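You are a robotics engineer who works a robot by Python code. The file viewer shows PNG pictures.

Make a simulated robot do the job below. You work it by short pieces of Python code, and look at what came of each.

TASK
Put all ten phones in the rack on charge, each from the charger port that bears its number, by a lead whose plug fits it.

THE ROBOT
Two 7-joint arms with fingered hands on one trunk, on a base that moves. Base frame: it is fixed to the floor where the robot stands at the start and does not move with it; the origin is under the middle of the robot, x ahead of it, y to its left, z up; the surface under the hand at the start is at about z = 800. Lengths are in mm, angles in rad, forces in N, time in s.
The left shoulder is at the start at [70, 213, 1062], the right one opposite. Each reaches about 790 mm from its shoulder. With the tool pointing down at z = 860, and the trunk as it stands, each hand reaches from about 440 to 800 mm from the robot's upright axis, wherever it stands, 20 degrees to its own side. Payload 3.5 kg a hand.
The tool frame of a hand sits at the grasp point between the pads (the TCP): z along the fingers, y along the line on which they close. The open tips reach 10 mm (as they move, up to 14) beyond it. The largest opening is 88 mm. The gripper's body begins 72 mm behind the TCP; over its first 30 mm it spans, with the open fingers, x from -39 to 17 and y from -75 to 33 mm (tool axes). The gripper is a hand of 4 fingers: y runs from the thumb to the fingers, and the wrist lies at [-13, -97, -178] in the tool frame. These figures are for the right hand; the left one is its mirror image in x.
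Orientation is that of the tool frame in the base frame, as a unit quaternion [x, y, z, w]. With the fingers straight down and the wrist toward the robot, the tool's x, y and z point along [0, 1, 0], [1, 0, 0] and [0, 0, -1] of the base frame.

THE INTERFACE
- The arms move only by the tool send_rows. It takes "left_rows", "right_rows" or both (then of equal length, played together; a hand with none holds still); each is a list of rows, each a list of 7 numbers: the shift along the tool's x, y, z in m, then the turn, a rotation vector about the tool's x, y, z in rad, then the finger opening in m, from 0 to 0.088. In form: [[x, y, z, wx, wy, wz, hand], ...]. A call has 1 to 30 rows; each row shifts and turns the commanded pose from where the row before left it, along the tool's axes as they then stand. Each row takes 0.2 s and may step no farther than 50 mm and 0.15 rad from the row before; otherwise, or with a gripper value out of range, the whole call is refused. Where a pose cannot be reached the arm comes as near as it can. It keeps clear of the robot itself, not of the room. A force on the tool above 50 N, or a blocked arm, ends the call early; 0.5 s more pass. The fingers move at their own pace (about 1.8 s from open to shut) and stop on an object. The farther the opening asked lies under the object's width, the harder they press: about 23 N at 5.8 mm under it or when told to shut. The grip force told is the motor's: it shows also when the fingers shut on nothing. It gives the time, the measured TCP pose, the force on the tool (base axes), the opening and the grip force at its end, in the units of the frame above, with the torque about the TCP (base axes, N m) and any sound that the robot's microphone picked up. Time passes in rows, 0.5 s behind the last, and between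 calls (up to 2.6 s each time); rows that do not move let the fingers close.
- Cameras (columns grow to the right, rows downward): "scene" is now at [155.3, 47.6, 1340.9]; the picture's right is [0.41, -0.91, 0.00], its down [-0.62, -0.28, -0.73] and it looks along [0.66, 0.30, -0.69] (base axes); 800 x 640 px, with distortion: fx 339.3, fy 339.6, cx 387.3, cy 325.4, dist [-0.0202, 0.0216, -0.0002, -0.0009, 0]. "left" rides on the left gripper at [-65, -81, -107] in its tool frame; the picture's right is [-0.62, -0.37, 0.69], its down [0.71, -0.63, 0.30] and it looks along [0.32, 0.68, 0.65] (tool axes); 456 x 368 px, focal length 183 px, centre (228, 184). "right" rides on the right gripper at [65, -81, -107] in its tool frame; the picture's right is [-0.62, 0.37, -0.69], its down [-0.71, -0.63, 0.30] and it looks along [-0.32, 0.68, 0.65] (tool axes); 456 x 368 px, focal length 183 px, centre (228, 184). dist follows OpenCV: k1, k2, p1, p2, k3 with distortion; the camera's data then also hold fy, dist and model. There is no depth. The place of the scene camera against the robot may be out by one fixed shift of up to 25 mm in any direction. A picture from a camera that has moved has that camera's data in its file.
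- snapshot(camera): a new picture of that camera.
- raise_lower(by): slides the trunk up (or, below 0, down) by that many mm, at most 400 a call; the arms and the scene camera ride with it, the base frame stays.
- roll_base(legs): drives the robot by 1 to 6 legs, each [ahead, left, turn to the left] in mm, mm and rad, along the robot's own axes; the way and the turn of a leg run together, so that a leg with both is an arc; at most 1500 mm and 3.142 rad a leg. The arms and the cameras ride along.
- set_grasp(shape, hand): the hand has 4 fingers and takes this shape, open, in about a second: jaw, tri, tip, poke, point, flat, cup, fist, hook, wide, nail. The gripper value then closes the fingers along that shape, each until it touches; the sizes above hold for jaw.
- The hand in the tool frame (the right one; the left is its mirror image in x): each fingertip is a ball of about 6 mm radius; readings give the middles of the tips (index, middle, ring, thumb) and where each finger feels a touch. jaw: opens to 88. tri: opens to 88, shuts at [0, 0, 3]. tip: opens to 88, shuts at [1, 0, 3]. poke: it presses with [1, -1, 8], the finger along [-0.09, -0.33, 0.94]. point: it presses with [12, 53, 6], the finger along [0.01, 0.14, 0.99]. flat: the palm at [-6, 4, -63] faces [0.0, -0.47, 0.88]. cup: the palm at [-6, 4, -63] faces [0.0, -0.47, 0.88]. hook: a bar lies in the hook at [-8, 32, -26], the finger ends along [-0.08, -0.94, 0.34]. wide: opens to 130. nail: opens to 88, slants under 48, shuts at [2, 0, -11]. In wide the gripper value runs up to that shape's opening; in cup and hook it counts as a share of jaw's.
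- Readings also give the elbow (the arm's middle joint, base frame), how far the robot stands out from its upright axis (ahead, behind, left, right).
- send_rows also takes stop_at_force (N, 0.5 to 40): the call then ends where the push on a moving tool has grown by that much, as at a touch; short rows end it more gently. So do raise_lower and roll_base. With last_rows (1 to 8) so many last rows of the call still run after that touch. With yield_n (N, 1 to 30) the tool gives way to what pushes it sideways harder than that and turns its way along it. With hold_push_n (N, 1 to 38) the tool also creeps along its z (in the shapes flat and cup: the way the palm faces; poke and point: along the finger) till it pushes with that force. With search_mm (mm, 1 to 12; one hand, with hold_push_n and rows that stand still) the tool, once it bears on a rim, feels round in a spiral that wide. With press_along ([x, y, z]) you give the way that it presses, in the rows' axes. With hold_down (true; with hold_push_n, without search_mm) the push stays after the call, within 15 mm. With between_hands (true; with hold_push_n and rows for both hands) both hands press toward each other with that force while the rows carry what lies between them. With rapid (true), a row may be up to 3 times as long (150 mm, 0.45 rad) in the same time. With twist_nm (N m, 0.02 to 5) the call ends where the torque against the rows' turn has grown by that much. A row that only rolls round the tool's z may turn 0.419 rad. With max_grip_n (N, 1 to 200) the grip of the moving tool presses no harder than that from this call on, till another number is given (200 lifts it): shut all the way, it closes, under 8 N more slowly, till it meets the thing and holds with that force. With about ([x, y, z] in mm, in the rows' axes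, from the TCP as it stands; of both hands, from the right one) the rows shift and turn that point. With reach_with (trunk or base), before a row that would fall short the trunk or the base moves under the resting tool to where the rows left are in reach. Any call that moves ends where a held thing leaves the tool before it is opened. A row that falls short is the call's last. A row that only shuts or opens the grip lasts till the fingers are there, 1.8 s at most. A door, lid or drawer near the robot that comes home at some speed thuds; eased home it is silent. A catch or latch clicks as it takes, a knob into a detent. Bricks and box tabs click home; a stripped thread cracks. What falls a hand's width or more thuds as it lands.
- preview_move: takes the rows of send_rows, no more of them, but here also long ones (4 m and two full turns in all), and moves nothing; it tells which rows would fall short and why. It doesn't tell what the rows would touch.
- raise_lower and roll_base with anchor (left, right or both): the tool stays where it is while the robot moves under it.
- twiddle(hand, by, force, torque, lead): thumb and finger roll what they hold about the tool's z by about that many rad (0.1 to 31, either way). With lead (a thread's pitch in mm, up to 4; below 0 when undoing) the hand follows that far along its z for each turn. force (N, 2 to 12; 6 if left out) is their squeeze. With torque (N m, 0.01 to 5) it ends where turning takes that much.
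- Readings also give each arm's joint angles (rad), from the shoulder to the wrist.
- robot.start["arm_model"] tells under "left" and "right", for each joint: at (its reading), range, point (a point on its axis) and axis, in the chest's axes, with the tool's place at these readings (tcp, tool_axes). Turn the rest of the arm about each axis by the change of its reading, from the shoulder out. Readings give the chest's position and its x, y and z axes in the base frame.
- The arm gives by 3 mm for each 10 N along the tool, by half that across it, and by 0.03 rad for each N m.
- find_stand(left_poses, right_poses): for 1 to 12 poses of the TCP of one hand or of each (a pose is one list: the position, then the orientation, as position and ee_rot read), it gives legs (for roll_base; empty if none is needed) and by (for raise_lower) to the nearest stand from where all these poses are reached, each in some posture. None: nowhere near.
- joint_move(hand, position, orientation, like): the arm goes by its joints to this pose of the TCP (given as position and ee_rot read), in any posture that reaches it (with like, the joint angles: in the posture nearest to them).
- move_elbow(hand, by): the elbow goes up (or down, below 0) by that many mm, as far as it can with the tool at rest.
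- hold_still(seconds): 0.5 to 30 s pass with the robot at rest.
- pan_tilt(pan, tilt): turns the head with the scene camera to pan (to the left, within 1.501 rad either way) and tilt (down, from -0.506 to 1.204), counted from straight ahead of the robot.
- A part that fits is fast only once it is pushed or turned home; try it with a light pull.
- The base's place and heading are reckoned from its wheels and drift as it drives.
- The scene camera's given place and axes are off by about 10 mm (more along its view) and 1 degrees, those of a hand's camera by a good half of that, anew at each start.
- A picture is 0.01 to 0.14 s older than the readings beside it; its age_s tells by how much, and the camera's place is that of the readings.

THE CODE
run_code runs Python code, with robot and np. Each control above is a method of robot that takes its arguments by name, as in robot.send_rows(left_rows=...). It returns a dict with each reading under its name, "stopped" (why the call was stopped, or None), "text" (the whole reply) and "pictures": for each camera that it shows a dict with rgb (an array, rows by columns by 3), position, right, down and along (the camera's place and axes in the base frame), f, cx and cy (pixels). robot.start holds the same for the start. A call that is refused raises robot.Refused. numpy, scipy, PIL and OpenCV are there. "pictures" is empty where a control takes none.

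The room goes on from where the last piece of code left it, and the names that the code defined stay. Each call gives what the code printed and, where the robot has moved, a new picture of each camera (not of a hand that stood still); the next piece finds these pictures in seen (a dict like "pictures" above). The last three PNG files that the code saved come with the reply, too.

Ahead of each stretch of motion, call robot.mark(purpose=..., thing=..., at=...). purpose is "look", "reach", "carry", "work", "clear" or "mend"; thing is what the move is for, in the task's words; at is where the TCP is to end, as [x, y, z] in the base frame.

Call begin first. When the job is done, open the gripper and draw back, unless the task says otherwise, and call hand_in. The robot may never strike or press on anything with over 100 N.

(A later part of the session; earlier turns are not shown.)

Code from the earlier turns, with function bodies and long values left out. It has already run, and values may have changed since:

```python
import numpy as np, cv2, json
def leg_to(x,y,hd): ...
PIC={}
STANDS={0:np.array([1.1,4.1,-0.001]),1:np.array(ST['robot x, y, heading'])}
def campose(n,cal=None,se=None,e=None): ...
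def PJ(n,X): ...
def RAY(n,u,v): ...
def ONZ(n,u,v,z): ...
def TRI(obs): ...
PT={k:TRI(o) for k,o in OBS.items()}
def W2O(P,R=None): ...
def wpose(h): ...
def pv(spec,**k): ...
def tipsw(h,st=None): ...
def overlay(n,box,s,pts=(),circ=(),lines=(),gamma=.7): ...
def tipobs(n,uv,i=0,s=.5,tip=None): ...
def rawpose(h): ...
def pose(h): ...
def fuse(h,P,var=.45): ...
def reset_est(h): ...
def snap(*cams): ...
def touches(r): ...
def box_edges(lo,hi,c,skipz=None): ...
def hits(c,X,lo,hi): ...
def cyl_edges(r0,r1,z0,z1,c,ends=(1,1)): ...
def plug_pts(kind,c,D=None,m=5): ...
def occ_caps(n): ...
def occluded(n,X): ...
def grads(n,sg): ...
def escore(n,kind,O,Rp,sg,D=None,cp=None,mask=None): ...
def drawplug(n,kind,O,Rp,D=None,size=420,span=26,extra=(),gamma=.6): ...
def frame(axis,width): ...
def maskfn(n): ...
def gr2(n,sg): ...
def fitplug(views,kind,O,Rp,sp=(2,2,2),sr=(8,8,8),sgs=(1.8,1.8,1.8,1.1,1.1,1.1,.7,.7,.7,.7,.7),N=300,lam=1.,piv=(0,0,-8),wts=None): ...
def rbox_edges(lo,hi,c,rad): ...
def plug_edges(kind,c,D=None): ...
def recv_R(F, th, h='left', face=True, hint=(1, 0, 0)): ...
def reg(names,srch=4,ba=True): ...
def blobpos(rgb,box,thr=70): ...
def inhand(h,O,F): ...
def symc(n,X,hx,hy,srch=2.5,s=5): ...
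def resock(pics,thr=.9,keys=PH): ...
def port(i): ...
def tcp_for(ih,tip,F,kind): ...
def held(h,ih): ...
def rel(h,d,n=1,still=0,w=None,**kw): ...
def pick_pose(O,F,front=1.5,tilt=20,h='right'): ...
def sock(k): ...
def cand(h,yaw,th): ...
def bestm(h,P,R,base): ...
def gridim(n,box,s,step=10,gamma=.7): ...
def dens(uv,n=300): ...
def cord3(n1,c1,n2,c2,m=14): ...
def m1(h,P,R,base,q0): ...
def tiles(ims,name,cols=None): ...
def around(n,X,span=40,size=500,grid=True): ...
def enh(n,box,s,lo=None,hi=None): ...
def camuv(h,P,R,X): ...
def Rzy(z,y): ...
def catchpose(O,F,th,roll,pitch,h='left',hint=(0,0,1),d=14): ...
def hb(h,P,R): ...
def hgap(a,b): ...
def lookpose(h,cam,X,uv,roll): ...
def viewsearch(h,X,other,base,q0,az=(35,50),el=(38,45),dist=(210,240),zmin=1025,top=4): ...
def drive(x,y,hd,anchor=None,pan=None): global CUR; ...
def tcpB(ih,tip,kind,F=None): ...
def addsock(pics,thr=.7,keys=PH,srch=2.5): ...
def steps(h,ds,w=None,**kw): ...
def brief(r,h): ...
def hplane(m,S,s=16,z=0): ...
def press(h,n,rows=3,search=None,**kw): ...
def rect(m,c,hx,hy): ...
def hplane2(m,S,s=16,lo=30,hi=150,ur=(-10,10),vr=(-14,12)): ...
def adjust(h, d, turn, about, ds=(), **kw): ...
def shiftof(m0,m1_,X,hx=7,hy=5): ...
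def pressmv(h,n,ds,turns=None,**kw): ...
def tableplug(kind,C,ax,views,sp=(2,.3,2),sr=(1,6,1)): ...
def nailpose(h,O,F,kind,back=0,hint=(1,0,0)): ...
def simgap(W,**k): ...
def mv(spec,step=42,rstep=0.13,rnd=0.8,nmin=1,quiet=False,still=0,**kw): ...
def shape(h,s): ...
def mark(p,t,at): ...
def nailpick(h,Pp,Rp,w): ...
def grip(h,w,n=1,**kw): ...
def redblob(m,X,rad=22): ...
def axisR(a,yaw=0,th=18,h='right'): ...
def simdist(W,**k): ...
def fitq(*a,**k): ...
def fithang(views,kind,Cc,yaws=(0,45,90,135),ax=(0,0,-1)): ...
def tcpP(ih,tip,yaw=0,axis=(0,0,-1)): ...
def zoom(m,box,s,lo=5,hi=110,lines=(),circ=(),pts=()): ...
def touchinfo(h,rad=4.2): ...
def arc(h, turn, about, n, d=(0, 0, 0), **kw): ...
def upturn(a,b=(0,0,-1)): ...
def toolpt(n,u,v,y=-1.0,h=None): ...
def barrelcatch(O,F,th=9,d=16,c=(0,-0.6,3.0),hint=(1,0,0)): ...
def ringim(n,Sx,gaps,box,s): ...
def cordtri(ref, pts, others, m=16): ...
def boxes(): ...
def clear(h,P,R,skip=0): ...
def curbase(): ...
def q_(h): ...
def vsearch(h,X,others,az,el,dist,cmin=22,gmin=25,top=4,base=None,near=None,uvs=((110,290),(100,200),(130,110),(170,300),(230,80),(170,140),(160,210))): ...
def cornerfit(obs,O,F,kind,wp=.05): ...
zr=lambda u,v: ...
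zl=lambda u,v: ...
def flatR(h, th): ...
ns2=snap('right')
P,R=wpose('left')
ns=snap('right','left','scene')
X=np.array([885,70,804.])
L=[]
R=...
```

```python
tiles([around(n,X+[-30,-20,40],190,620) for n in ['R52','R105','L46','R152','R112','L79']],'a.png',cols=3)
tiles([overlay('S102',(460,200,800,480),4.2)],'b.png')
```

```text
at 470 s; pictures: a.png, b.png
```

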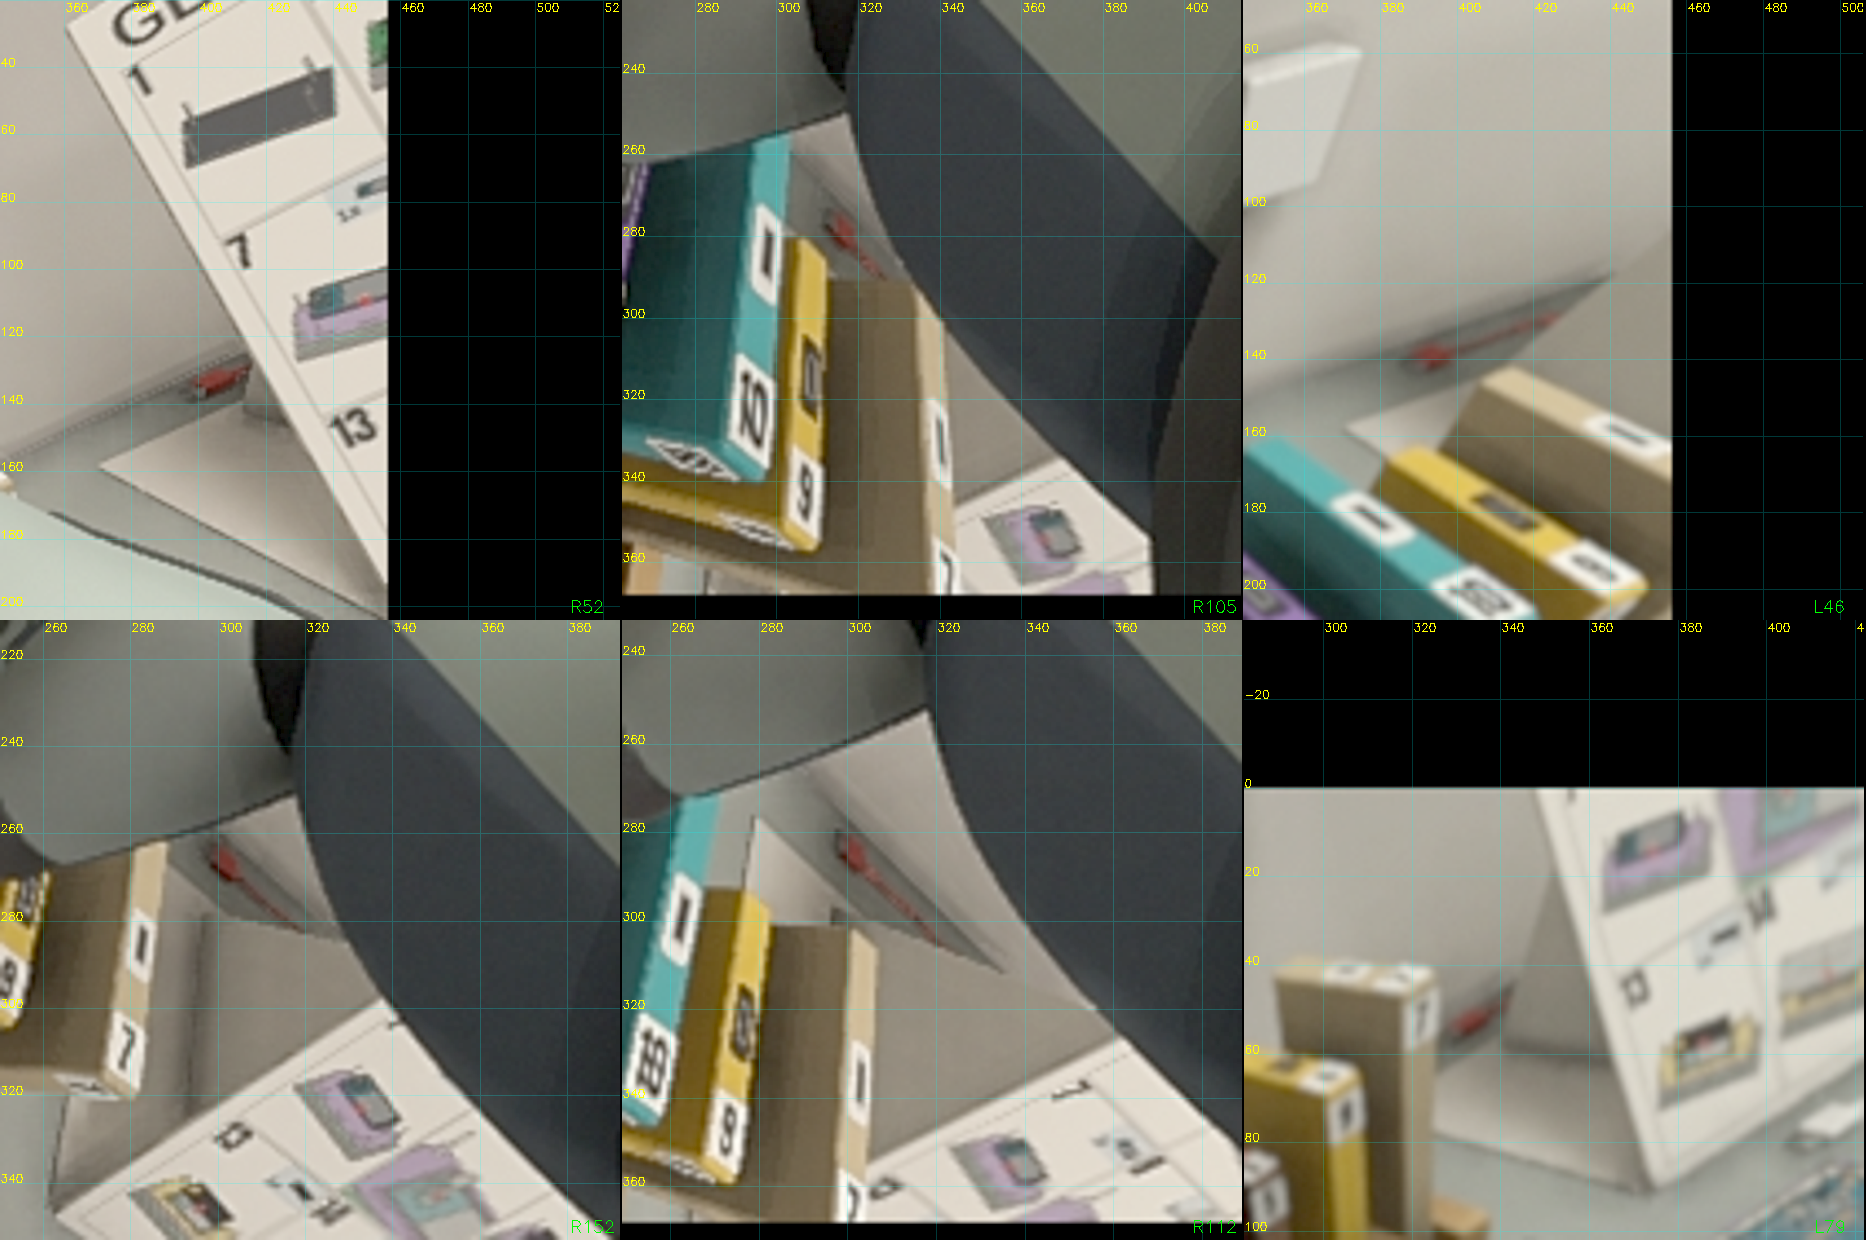

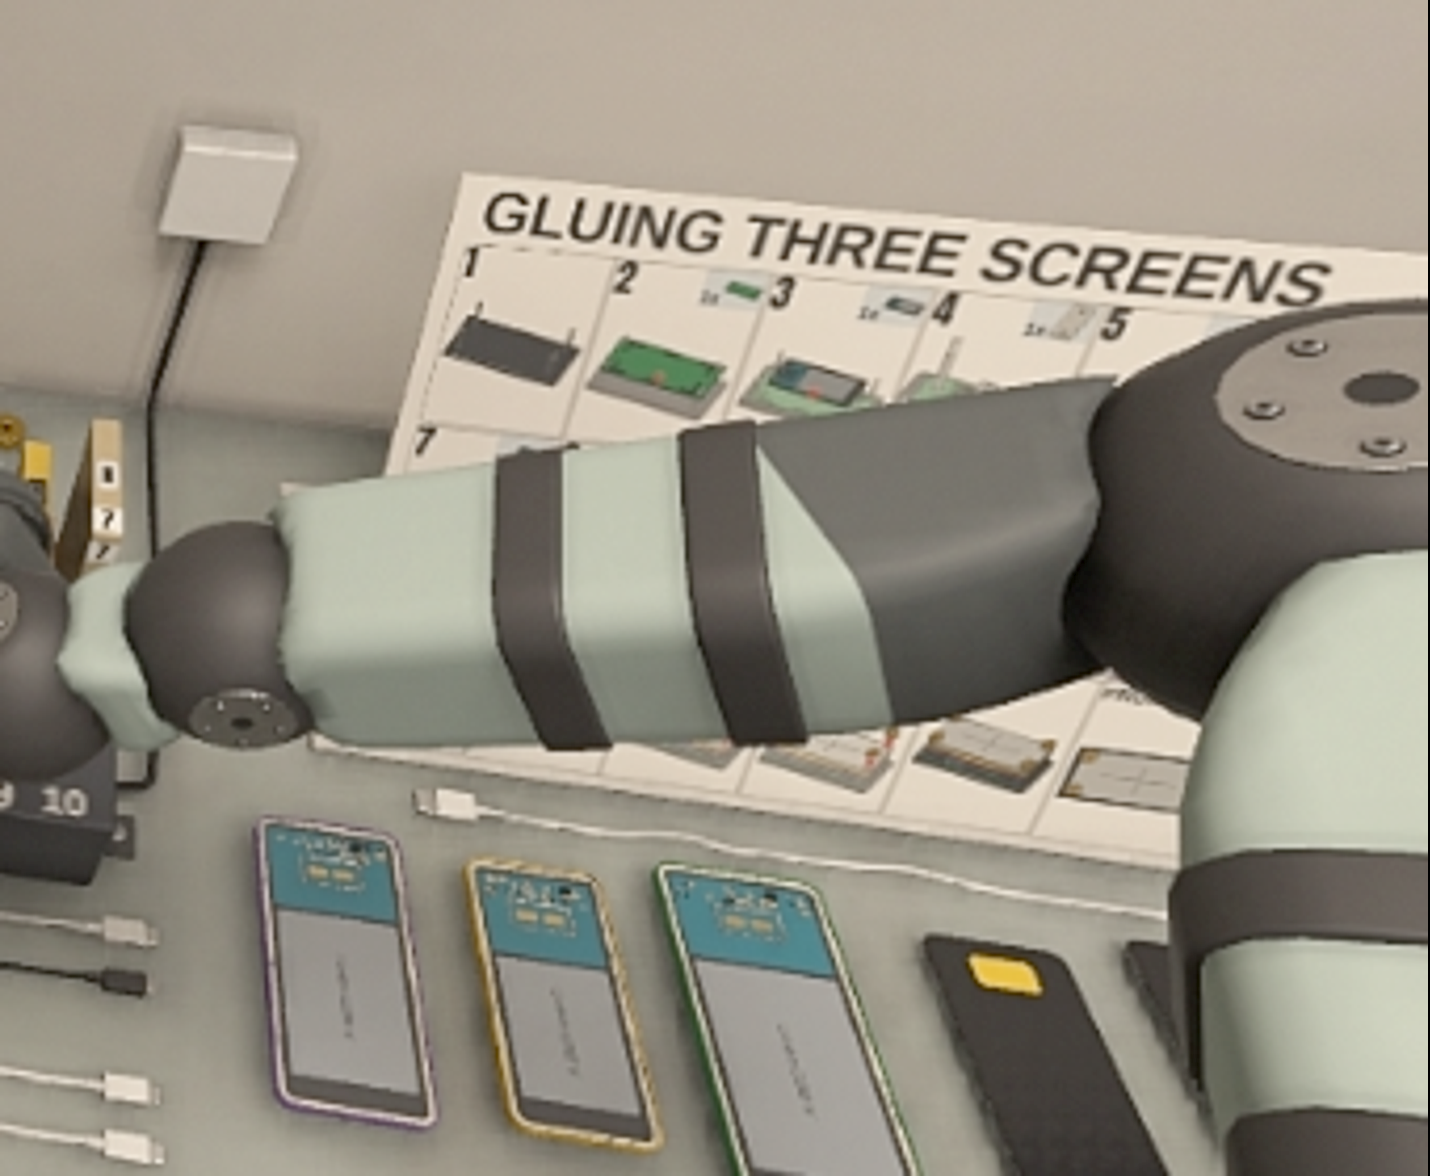

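```python
print('base BL',TRI({'R52':(370.5,158.5),'R112':(279,277),'S102':(527.4,315.5),'L46':(371,158)}),ONZ('S102',527.4,315.5,801),ONZ('R52',370.5,158.5,801))
print('front BL',TRI({'R152':(262.5,347),'L79':(374,91),'S102':(533.8,377.4)}),ONZ('S102',533.8,377.4,801))
print('top L',TRI({'R52':(360,28),'S102':(570.2,241.4)}))
print('strut',TRI({'R52':(414,140),'R112':(296,297),'L79':(341,57),'R152':(297,278)}),[ONZ(n,*uv,802).round() for n,uv in {'R52':(414,140),'R112':(296,297),'L79':(341,57),'R152':(297,278)}.items()])
print('plug',[ONZ(n,*uv,804).round() for n,uv in {'R52':(406,133),'R105':(316,278),'L46':(393,139),'R152':(301,267),'R112':(300,285),'L79':(333,53)}.items()])
print('cord',[ONZ(n,*uv,802).round() for n,uv in {'R112':(322,306),'L46':(426,129),'R152':(320,282)}.items()])
print('wall',[ONZ('R52',*uv,800).round() for uv in [(345,155),(414,124)]],[ONZ('S102',460+u/4.2,200+v/4.2,800).round() for u,v in [(10,388),(200,412),(385,432)]],[ONZ('L46',*uv,800).round() for uv in [(345,147),(440,117)]])
print('mains',[ONZ('S102',460+u/4.2,200+v/4.2,803).round() for u,v in [(150,405),(152,550),(150,780)]])
for k in ['S0','S1','S5','S6']: print(k, k in PIC)
```

```text
base BL [853.2  178.4  801.97] [854.58 176.83 801.  ] [854.43 179.21 801.  ]
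front BL [663.63 175.84 805.41] [667.02 173.78 801.  ]
top L [ 813.57  179.08 1064.77]
strut [843.92  96.47 805.68] [array([852.,  91., 802.]), array([845.,  95., 802.]), array([851.,  87., 802.]), array([846.,  94., 802.])]
plug [array([886.,  81., 804.]), array([889.,  84., 804.]), array([889.,  81., 804.]), array([885.,  85., 804.]), array([883.,  84., 804.]), array([889.,  80., 804.])]
cord [array([889., -44., 802.]), array([889., -24., 802.]), array([894.,  -8., 802.])]
wall [array([914., 206., 800.]), array([913.,  44., 800.])] [array([909., 348., 800.]), array([910., 226., 800.]), array([914., 110., 800.])] [array([917., 197., 800.]), array([ 918., -109.,  800.])]
mains [array([907., 258., 803.]), array([785., 257., 803.]), array([628., 259., 803.])]
S0 True
S1 True
S5 True
S6 False
at 470 s; pictures: none, as the robot has not moved
```

```python
X2=np.array([890,-275,804.])
L=[]
for n in PIC:
    R,t=campose(n);v=(X2-t)@R
    if v[2]<=50: continue
    uv=PJ(n,X2);H,W_=PIC[n]['p']['rgb'].shape[:2]
    if 15<uv[0]<W_-15 and 15<uv[1]<H-15 and t[1]<250: L.append((n,int(v[2]),t.round().astype(int).tolist(),uv.round().astype(int).tolist()))
print(L)
print({k:np.round(v,2).tolist() for k,v in STANDS.items()})
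```

```text
[('S0', 777, [119, 46, 1336], [654, 327]), ('S1', 891, [108, -72, 1341], [242, 315]), ('S4', 930, [122, 33, 1482], [579, 333]), ('R0', 768, [400, 74, 1293], [242, 204]), ('R1', 505, [492, 91, 1085], [346, 221]), ('R76', 653, [357, 71, 1104], [279, 132]), ('R77', 653, [357, 71, 1104], [279, 132])]
{0: [1.1, 4.1, -0.0], 1: [-0.9, 427.1, -0.07], 2: [74.4, 390.3, -0.43], 3: [79.7, 388.0, 0.1]}
at 470 s; pictures: none, as the robot has not moved
```

```python
tiles([around('S1',X2+[-80,-30,40],330,900),around('S4',X2+[-80,-30,40],330,900)],'a.png')
tiles([PIC['S1']['p']['rgb'],PIC['S4']['p']['rgb']],'b.png')
```

```text
at 470 s; pictures: a.png, b.png
```

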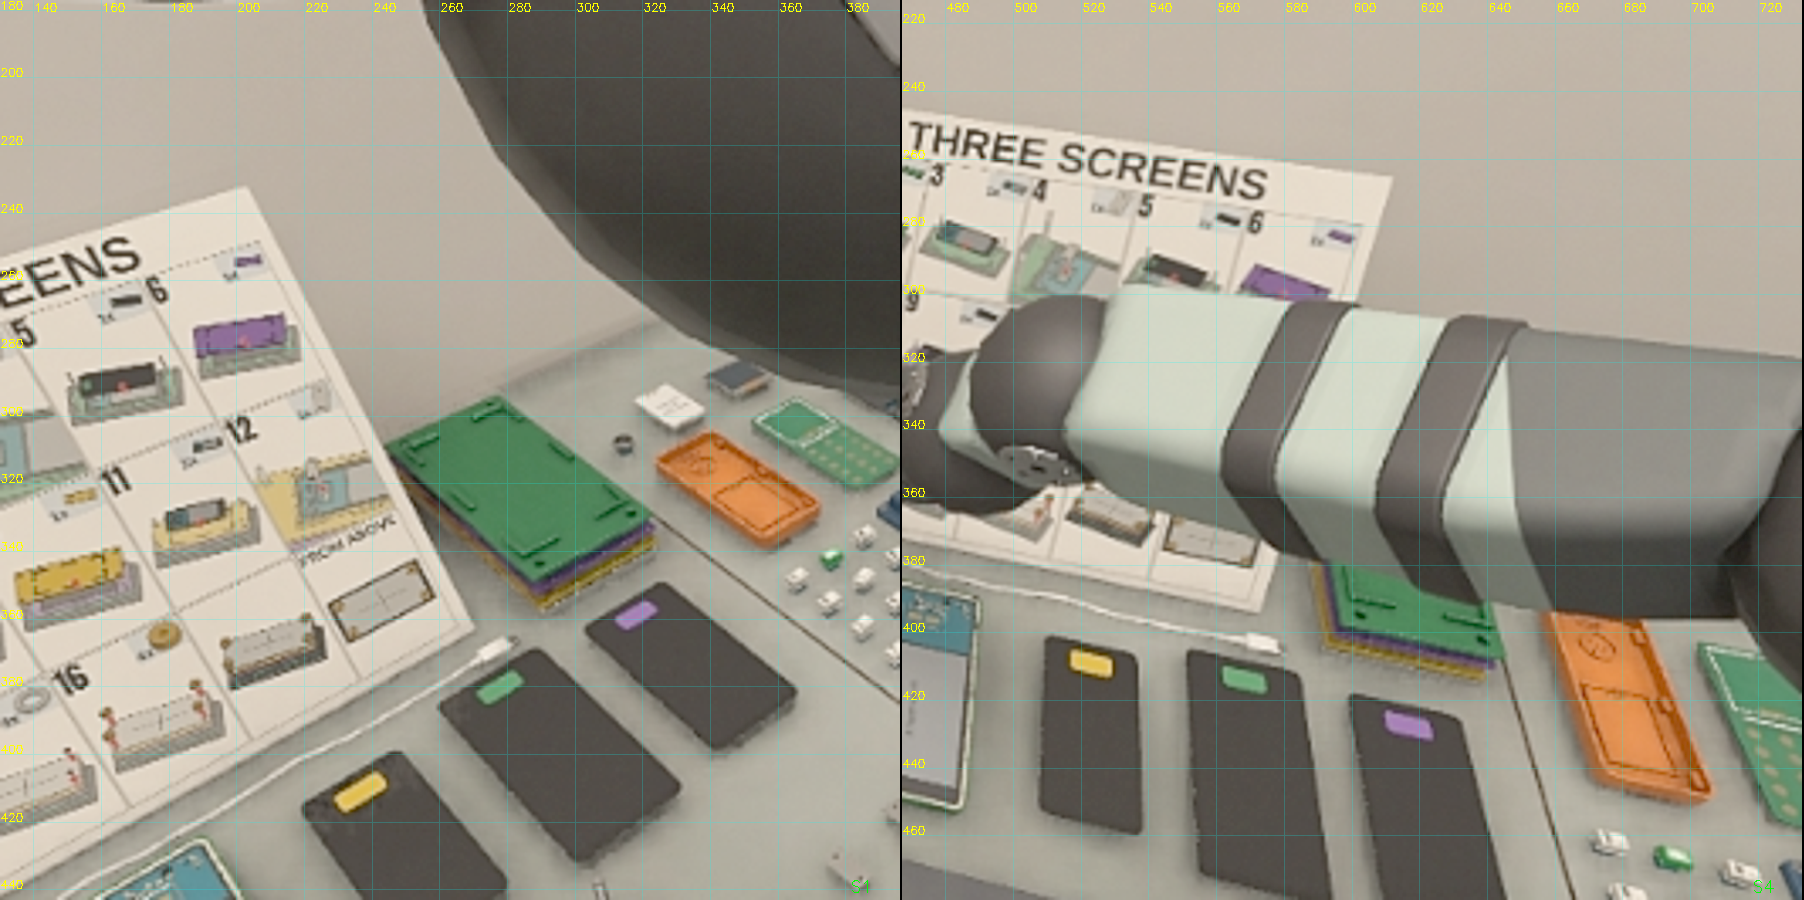

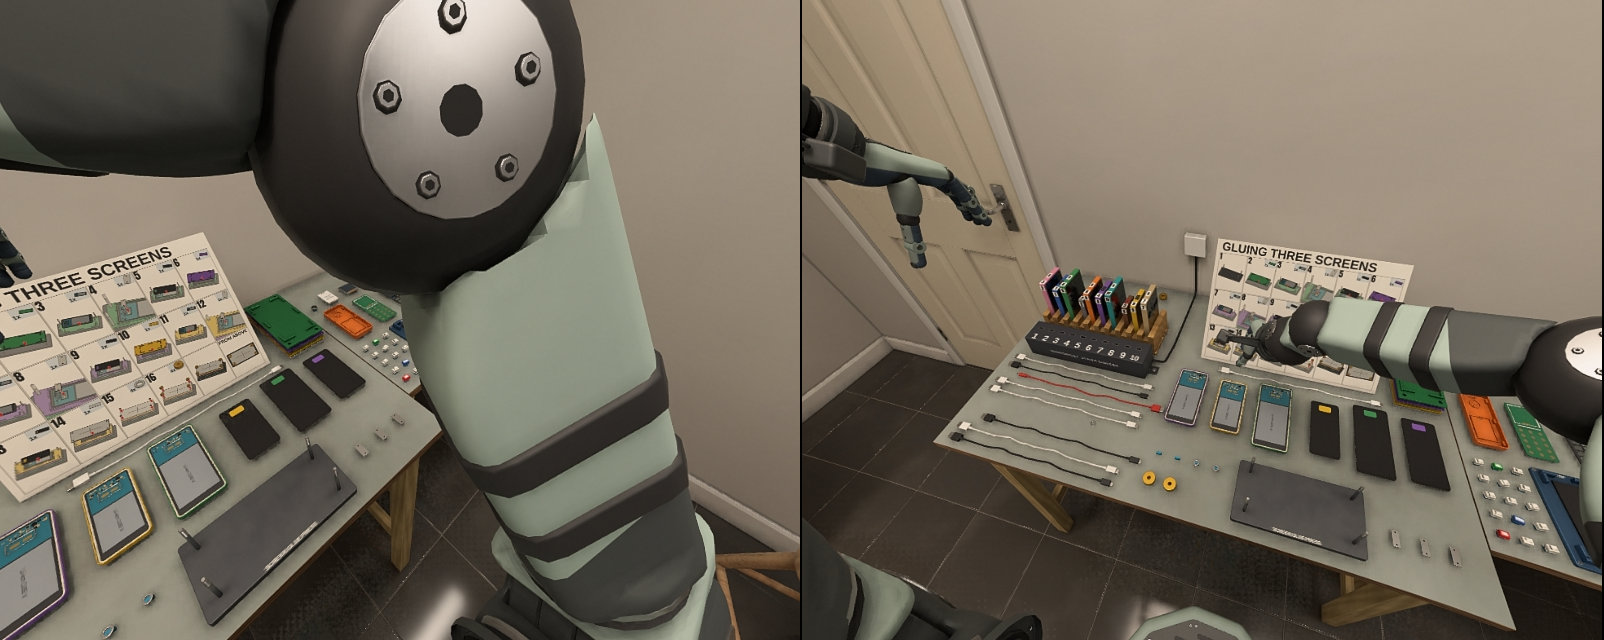

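```python
import inspect
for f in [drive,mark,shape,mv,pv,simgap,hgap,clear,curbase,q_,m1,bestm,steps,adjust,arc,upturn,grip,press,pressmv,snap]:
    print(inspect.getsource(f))
```

```text
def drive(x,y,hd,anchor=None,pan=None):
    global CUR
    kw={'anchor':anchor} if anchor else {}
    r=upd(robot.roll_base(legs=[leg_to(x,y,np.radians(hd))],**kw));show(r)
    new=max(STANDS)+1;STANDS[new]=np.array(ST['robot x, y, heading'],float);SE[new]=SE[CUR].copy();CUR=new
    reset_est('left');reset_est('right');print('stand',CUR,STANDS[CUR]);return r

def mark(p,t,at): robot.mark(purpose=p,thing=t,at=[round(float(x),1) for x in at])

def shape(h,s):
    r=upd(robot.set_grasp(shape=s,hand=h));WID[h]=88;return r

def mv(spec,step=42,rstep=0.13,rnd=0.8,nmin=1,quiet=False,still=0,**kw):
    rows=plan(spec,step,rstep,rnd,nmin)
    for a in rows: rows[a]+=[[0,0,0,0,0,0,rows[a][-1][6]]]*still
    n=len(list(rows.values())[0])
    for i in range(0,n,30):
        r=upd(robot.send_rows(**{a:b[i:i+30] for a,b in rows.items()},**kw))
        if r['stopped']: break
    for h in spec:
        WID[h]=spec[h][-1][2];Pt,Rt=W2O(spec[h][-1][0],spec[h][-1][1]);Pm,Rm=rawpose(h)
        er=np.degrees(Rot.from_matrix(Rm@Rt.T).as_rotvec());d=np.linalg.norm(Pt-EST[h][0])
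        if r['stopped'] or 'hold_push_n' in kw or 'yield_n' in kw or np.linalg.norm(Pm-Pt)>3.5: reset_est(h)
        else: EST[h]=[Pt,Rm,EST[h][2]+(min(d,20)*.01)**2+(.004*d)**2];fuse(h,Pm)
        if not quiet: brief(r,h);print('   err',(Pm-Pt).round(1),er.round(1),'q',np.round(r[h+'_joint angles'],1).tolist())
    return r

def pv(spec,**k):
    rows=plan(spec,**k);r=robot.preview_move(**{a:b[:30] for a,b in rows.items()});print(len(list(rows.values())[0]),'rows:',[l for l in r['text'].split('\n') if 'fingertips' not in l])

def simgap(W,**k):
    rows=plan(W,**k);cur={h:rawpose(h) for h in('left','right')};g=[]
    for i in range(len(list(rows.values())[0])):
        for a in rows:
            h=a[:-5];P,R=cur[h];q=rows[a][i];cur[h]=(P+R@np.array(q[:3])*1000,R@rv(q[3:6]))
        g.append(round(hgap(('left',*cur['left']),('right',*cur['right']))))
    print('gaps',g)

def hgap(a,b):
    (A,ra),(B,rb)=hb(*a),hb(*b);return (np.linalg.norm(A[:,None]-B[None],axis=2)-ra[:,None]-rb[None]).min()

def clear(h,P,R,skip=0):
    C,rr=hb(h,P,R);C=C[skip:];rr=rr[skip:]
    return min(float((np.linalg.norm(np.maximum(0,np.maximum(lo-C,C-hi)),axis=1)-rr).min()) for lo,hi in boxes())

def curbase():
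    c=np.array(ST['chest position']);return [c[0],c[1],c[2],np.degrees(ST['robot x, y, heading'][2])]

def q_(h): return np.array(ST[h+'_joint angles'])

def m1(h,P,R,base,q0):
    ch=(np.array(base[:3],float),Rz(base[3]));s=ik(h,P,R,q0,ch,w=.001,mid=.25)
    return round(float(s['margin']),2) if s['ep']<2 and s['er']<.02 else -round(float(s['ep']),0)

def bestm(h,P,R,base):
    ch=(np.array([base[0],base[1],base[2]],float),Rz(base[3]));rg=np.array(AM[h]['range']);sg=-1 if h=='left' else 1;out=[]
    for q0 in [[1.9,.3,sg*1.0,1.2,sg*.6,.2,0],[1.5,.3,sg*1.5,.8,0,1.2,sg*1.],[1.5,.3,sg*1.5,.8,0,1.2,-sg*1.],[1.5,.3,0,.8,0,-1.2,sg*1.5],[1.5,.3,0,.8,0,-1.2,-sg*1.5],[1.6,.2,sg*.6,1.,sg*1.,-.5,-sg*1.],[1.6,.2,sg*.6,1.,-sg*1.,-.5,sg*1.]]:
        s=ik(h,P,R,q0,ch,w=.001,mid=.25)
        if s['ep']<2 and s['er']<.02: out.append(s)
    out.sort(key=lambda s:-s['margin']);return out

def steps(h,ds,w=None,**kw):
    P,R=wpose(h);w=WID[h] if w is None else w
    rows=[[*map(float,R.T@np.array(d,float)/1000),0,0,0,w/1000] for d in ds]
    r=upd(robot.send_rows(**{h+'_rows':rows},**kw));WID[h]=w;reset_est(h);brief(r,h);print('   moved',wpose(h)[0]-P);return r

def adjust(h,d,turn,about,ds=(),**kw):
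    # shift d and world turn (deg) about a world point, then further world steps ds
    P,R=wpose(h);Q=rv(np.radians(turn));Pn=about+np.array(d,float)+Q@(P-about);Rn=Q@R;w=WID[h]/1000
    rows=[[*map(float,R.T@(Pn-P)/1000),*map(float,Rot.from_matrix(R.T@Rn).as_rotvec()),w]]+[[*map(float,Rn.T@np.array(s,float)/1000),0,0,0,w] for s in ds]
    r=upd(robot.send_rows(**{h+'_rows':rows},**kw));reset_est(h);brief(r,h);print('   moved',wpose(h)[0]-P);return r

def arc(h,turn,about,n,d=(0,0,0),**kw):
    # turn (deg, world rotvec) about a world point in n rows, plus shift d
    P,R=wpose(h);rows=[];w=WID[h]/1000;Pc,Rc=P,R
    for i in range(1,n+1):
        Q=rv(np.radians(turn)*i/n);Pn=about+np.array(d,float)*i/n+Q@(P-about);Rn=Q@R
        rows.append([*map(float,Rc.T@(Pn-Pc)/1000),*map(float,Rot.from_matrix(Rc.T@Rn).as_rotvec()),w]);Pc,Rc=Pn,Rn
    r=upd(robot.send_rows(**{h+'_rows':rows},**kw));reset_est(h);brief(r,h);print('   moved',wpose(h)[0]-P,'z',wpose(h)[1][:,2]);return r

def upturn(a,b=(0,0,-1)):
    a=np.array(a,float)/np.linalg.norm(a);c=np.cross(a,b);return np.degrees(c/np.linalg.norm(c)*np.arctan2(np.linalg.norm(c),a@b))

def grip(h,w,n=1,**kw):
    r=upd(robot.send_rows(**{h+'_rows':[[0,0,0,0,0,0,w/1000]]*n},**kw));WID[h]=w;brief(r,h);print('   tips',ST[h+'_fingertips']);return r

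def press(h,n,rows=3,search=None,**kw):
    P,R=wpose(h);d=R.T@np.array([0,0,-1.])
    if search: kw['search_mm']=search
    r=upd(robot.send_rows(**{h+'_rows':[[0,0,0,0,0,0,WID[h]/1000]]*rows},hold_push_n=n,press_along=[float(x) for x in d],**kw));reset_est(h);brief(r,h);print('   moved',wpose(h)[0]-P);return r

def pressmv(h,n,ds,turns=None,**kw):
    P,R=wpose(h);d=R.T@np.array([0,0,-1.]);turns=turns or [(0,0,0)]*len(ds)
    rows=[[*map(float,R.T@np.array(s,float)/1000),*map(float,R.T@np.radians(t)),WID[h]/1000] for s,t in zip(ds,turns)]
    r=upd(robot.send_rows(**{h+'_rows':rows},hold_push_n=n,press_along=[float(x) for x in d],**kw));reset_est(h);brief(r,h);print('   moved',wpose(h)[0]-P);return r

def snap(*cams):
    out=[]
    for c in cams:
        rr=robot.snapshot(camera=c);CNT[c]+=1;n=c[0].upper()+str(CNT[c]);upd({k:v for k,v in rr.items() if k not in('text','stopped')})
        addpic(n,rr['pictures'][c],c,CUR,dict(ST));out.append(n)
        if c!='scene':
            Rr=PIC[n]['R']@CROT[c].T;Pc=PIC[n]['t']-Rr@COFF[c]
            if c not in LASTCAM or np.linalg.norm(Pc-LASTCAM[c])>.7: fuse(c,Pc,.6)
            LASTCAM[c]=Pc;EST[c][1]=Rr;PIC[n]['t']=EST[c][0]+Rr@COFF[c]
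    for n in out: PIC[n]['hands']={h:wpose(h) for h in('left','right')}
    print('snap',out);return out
at 470 s; pictures: none, as the robot has not moved
```

```python
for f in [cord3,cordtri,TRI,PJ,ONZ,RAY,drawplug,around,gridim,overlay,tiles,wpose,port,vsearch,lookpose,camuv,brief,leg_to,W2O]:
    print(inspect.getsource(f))
print(list(PIC.keys()))
n=snap('scene')[0]
from PIL import Image
Image.fromarray(PIC[n]['rgb']).resize((1600,1280),Image.LANCZOS).save('s.png')
```

```text
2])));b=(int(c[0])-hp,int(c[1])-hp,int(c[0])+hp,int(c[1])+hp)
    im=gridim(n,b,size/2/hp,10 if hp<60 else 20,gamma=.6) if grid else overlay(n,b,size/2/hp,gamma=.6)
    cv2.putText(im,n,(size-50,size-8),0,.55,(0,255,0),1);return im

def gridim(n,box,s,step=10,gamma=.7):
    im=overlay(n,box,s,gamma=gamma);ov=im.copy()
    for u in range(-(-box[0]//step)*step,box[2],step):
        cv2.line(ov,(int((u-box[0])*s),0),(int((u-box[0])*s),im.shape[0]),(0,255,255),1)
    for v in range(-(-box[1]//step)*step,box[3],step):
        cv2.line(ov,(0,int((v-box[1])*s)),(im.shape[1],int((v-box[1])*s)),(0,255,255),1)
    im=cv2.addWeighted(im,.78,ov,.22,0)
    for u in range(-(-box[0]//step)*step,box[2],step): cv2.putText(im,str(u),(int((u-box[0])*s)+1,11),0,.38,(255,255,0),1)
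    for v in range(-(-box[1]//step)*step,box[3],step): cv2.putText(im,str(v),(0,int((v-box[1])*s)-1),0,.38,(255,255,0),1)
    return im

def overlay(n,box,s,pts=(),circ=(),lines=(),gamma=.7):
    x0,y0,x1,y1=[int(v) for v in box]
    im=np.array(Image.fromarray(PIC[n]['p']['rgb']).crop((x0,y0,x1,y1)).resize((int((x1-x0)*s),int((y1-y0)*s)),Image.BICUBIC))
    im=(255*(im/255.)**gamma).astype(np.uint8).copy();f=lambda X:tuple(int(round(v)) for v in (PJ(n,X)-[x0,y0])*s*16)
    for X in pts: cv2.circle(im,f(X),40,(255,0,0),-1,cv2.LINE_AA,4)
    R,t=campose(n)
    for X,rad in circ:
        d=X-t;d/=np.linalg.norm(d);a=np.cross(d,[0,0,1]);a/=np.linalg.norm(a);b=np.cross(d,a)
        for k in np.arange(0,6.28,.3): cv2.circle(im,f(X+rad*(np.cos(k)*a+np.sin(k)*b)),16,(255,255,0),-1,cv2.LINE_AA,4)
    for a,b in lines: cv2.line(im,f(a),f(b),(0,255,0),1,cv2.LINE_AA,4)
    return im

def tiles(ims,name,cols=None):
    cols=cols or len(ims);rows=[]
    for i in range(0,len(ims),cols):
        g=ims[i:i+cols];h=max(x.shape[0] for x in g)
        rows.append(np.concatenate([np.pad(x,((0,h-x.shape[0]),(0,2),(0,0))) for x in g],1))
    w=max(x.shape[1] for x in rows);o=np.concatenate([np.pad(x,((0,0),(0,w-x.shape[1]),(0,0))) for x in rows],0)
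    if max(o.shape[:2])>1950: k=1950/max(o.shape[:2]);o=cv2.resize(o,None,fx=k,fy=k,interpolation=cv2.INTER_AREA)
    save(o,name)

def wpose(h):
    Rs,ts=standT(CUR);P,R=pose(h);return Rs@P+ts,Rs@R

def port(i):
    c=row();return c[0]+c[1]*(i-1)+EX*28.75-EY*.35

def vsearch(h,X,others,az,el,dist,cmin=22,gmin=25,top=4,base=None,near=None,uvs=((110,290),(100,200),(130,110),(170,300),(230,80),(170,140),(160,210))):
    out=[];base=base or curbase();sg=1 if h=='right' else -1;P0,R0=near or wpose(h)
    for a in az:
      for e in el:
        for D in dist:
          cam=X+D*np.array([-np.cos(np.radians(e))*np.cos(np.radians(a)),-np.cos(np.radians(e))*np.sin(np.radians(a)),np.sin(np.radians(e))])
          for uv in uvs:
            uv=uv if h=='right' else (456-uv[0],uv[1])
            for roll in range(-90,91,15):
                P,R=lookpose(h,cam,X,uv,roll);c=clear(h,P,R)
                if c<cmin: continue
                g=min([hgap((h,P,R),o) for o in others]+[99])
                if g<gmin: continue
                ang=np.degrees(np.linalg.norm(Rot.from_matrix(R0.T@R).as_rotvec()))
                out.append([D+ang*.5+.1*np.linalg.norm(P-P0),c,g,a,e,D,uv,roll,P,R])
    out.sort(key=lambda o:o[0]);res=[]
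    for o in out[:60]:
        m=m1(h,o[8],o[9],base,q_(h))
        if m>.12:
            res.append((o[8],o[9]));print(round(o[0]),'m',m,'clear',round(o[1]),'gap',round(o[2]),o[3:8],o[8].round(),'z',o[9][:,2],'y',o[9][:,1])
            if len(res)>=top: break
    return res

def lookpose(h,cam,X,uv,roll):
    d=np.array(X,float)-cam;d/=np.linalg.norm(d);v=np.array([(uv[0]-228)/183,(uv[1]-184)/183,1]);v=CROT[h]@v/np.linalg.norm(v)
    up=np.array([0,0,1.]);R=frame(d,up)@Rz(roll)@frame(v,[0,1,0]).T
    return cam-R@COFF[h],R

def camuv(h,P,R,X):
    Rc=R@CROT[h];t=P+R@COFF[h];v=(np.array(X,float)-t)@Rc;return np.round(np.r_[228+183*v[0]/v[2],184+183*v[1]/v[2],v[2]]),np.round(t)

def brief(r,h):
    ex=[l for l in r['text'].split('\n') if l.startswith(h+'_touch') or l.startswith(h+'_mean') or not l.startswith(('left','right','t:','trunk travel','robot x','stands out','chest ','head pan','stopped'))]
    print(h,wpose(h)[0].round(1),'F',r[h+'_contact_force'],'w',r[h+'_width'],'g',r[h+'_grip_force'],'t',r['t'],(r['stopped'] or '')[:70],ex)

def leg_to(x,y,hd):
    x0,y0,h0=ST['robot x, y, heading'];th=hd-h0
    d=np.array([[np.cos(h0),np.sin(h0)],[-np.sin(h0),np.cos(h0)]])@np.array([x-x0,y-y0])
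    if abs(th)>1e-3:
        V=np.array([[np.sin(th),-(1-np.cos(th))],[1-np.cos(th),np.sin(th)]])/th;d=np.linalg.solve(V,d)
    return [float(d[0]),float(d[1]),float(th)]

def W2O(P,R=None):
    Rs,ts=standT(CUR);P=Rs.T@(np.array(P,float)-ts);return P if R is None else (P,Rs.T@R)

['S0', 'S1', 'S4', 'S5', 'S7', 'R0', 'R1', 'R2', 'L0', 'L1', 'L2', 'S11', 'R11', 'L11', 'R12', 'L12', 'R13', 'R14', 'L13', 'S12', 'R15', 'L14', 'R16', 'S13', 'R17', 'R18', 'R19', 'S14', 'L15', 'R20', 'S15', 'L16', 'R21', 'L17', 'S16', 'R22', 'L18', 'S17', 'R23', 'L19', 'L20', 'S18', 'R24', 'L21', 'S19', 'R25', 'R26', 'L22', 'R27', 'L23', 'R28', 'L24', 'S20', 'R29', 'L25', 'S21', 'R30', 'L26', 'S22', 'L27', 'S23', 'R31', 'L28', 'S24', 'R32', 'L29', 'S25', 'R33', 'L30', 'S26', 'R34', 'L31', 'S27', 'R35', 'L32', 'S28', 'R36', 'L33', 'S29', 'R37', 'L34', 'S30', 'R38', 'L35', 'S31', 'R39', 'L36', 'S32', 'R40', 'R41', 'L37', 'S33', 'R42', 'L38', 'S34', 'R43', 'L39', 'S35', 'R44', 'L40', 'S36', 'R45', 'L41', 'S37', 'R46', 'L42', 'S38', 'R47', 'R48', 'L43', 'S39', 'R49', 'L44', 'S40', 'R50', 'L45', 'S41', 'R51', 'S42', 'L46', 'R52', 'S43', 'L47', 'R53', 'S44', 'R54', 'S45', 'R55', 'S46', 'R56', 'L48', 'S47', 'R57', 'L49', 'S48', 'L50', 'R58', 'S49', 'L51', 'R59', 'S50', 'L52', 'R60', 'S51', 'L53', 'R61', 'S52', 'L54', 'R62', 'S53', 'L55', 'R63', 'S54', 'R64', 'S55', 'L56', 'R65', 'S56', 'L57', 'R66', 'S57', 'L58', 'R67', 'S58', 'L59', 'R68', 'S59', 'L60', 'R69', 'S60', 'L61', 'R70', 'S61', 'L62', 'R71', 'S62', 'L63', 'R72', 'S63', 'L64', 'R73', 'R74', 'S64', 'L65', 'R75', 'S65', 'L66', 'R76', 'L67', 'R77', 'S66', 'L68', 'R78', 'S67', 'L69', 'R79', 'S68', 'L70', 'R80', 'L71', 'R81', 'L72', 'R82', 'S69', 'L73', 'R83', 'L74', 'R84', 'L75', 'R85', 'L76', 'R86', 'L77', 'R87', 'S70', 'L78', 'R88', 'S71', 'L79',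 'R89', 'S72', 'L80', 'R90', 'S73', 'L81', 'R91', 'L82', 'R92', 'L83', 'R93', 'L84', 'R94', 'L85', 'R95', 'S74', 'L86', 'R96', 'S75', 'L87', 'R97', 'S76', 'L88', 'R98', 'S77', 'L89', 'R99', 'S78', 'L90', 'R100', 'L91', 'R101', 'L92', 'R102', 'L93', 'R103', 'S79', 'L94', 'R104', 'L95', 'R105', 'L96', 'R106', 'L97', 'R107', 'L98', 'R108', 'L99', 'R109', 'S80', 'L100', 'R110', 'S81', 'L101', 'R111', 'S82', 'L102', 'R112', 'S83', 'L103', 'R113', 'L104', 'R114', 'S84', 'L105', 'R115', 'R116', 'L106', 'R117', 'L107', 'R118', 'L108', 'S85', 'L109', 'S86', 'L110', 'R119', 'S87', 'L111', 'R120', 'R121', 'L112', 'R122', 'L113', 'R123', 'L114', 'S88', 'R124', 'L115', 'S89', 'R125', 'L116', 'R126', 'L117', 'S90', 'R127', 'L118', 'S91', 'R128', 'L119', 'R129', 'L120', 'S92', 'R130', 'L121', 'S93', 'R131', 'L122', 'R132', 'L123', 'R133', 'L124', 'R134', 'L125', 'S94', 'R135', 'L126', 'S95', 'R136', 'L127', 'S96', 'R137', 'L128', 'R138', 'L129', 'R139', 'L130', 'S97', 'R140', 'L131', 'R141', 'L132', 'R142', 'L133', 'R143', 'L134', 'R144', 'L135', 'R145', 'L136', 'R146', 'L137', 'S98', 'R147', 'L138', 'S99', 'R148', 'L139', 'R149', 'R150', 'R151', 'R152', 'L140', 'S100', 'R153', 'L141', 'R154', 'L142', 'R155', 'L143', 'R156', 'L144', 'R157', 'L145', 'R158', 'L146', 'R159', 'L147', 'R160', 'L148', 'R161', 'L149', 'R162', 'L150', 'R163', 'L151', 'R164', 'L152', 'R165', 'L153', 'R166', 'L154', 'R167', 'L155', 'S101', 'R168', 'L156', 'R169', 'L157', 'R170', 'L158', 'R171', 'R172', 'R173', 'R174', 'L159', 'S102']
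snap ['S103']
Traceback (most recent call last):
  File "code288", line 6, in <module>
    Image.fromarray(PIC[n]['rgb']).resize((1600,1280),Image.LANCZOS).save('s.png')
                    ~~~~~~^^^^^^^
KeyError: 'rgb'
at 470 s; pictures: none, as the robot has not moved
```

```python
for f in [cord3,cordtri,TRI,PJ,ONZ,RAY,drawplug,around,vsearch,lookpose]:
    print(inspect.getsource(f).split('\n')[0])
tiles([overlay('S103',(0,0,800,640),2.2)],'s.png')
print([(k,PIC[k].get('stand')) for k in ['S0','S1','S4','S5','S7','R0','R1','R2','S11','S12']], PIC['S0'].keys())
tiles([overlay('S0',(0,0,800,640),2.2)],'s0.png')
```

```text
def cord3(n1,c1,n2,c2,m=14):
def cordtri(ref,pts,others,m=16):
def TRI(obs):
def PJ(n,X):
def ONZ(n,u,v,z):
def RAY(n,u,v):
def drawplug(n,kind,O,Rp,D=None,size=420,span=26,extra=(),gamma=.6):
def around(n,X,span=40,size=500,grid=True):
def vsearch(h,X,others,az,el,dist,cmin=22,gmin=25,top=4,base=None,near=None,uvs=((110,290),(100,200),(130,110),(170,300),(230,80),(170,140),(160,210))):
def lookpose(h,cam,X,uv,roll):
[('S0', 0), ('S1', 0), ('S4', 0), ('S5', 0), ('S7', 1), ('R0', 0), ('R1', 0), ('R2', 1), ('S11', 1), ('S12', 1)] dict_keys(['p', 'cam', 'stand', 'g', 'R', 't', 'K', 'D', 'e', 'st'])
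at 470 s; pictures: s.png, s0.png
```

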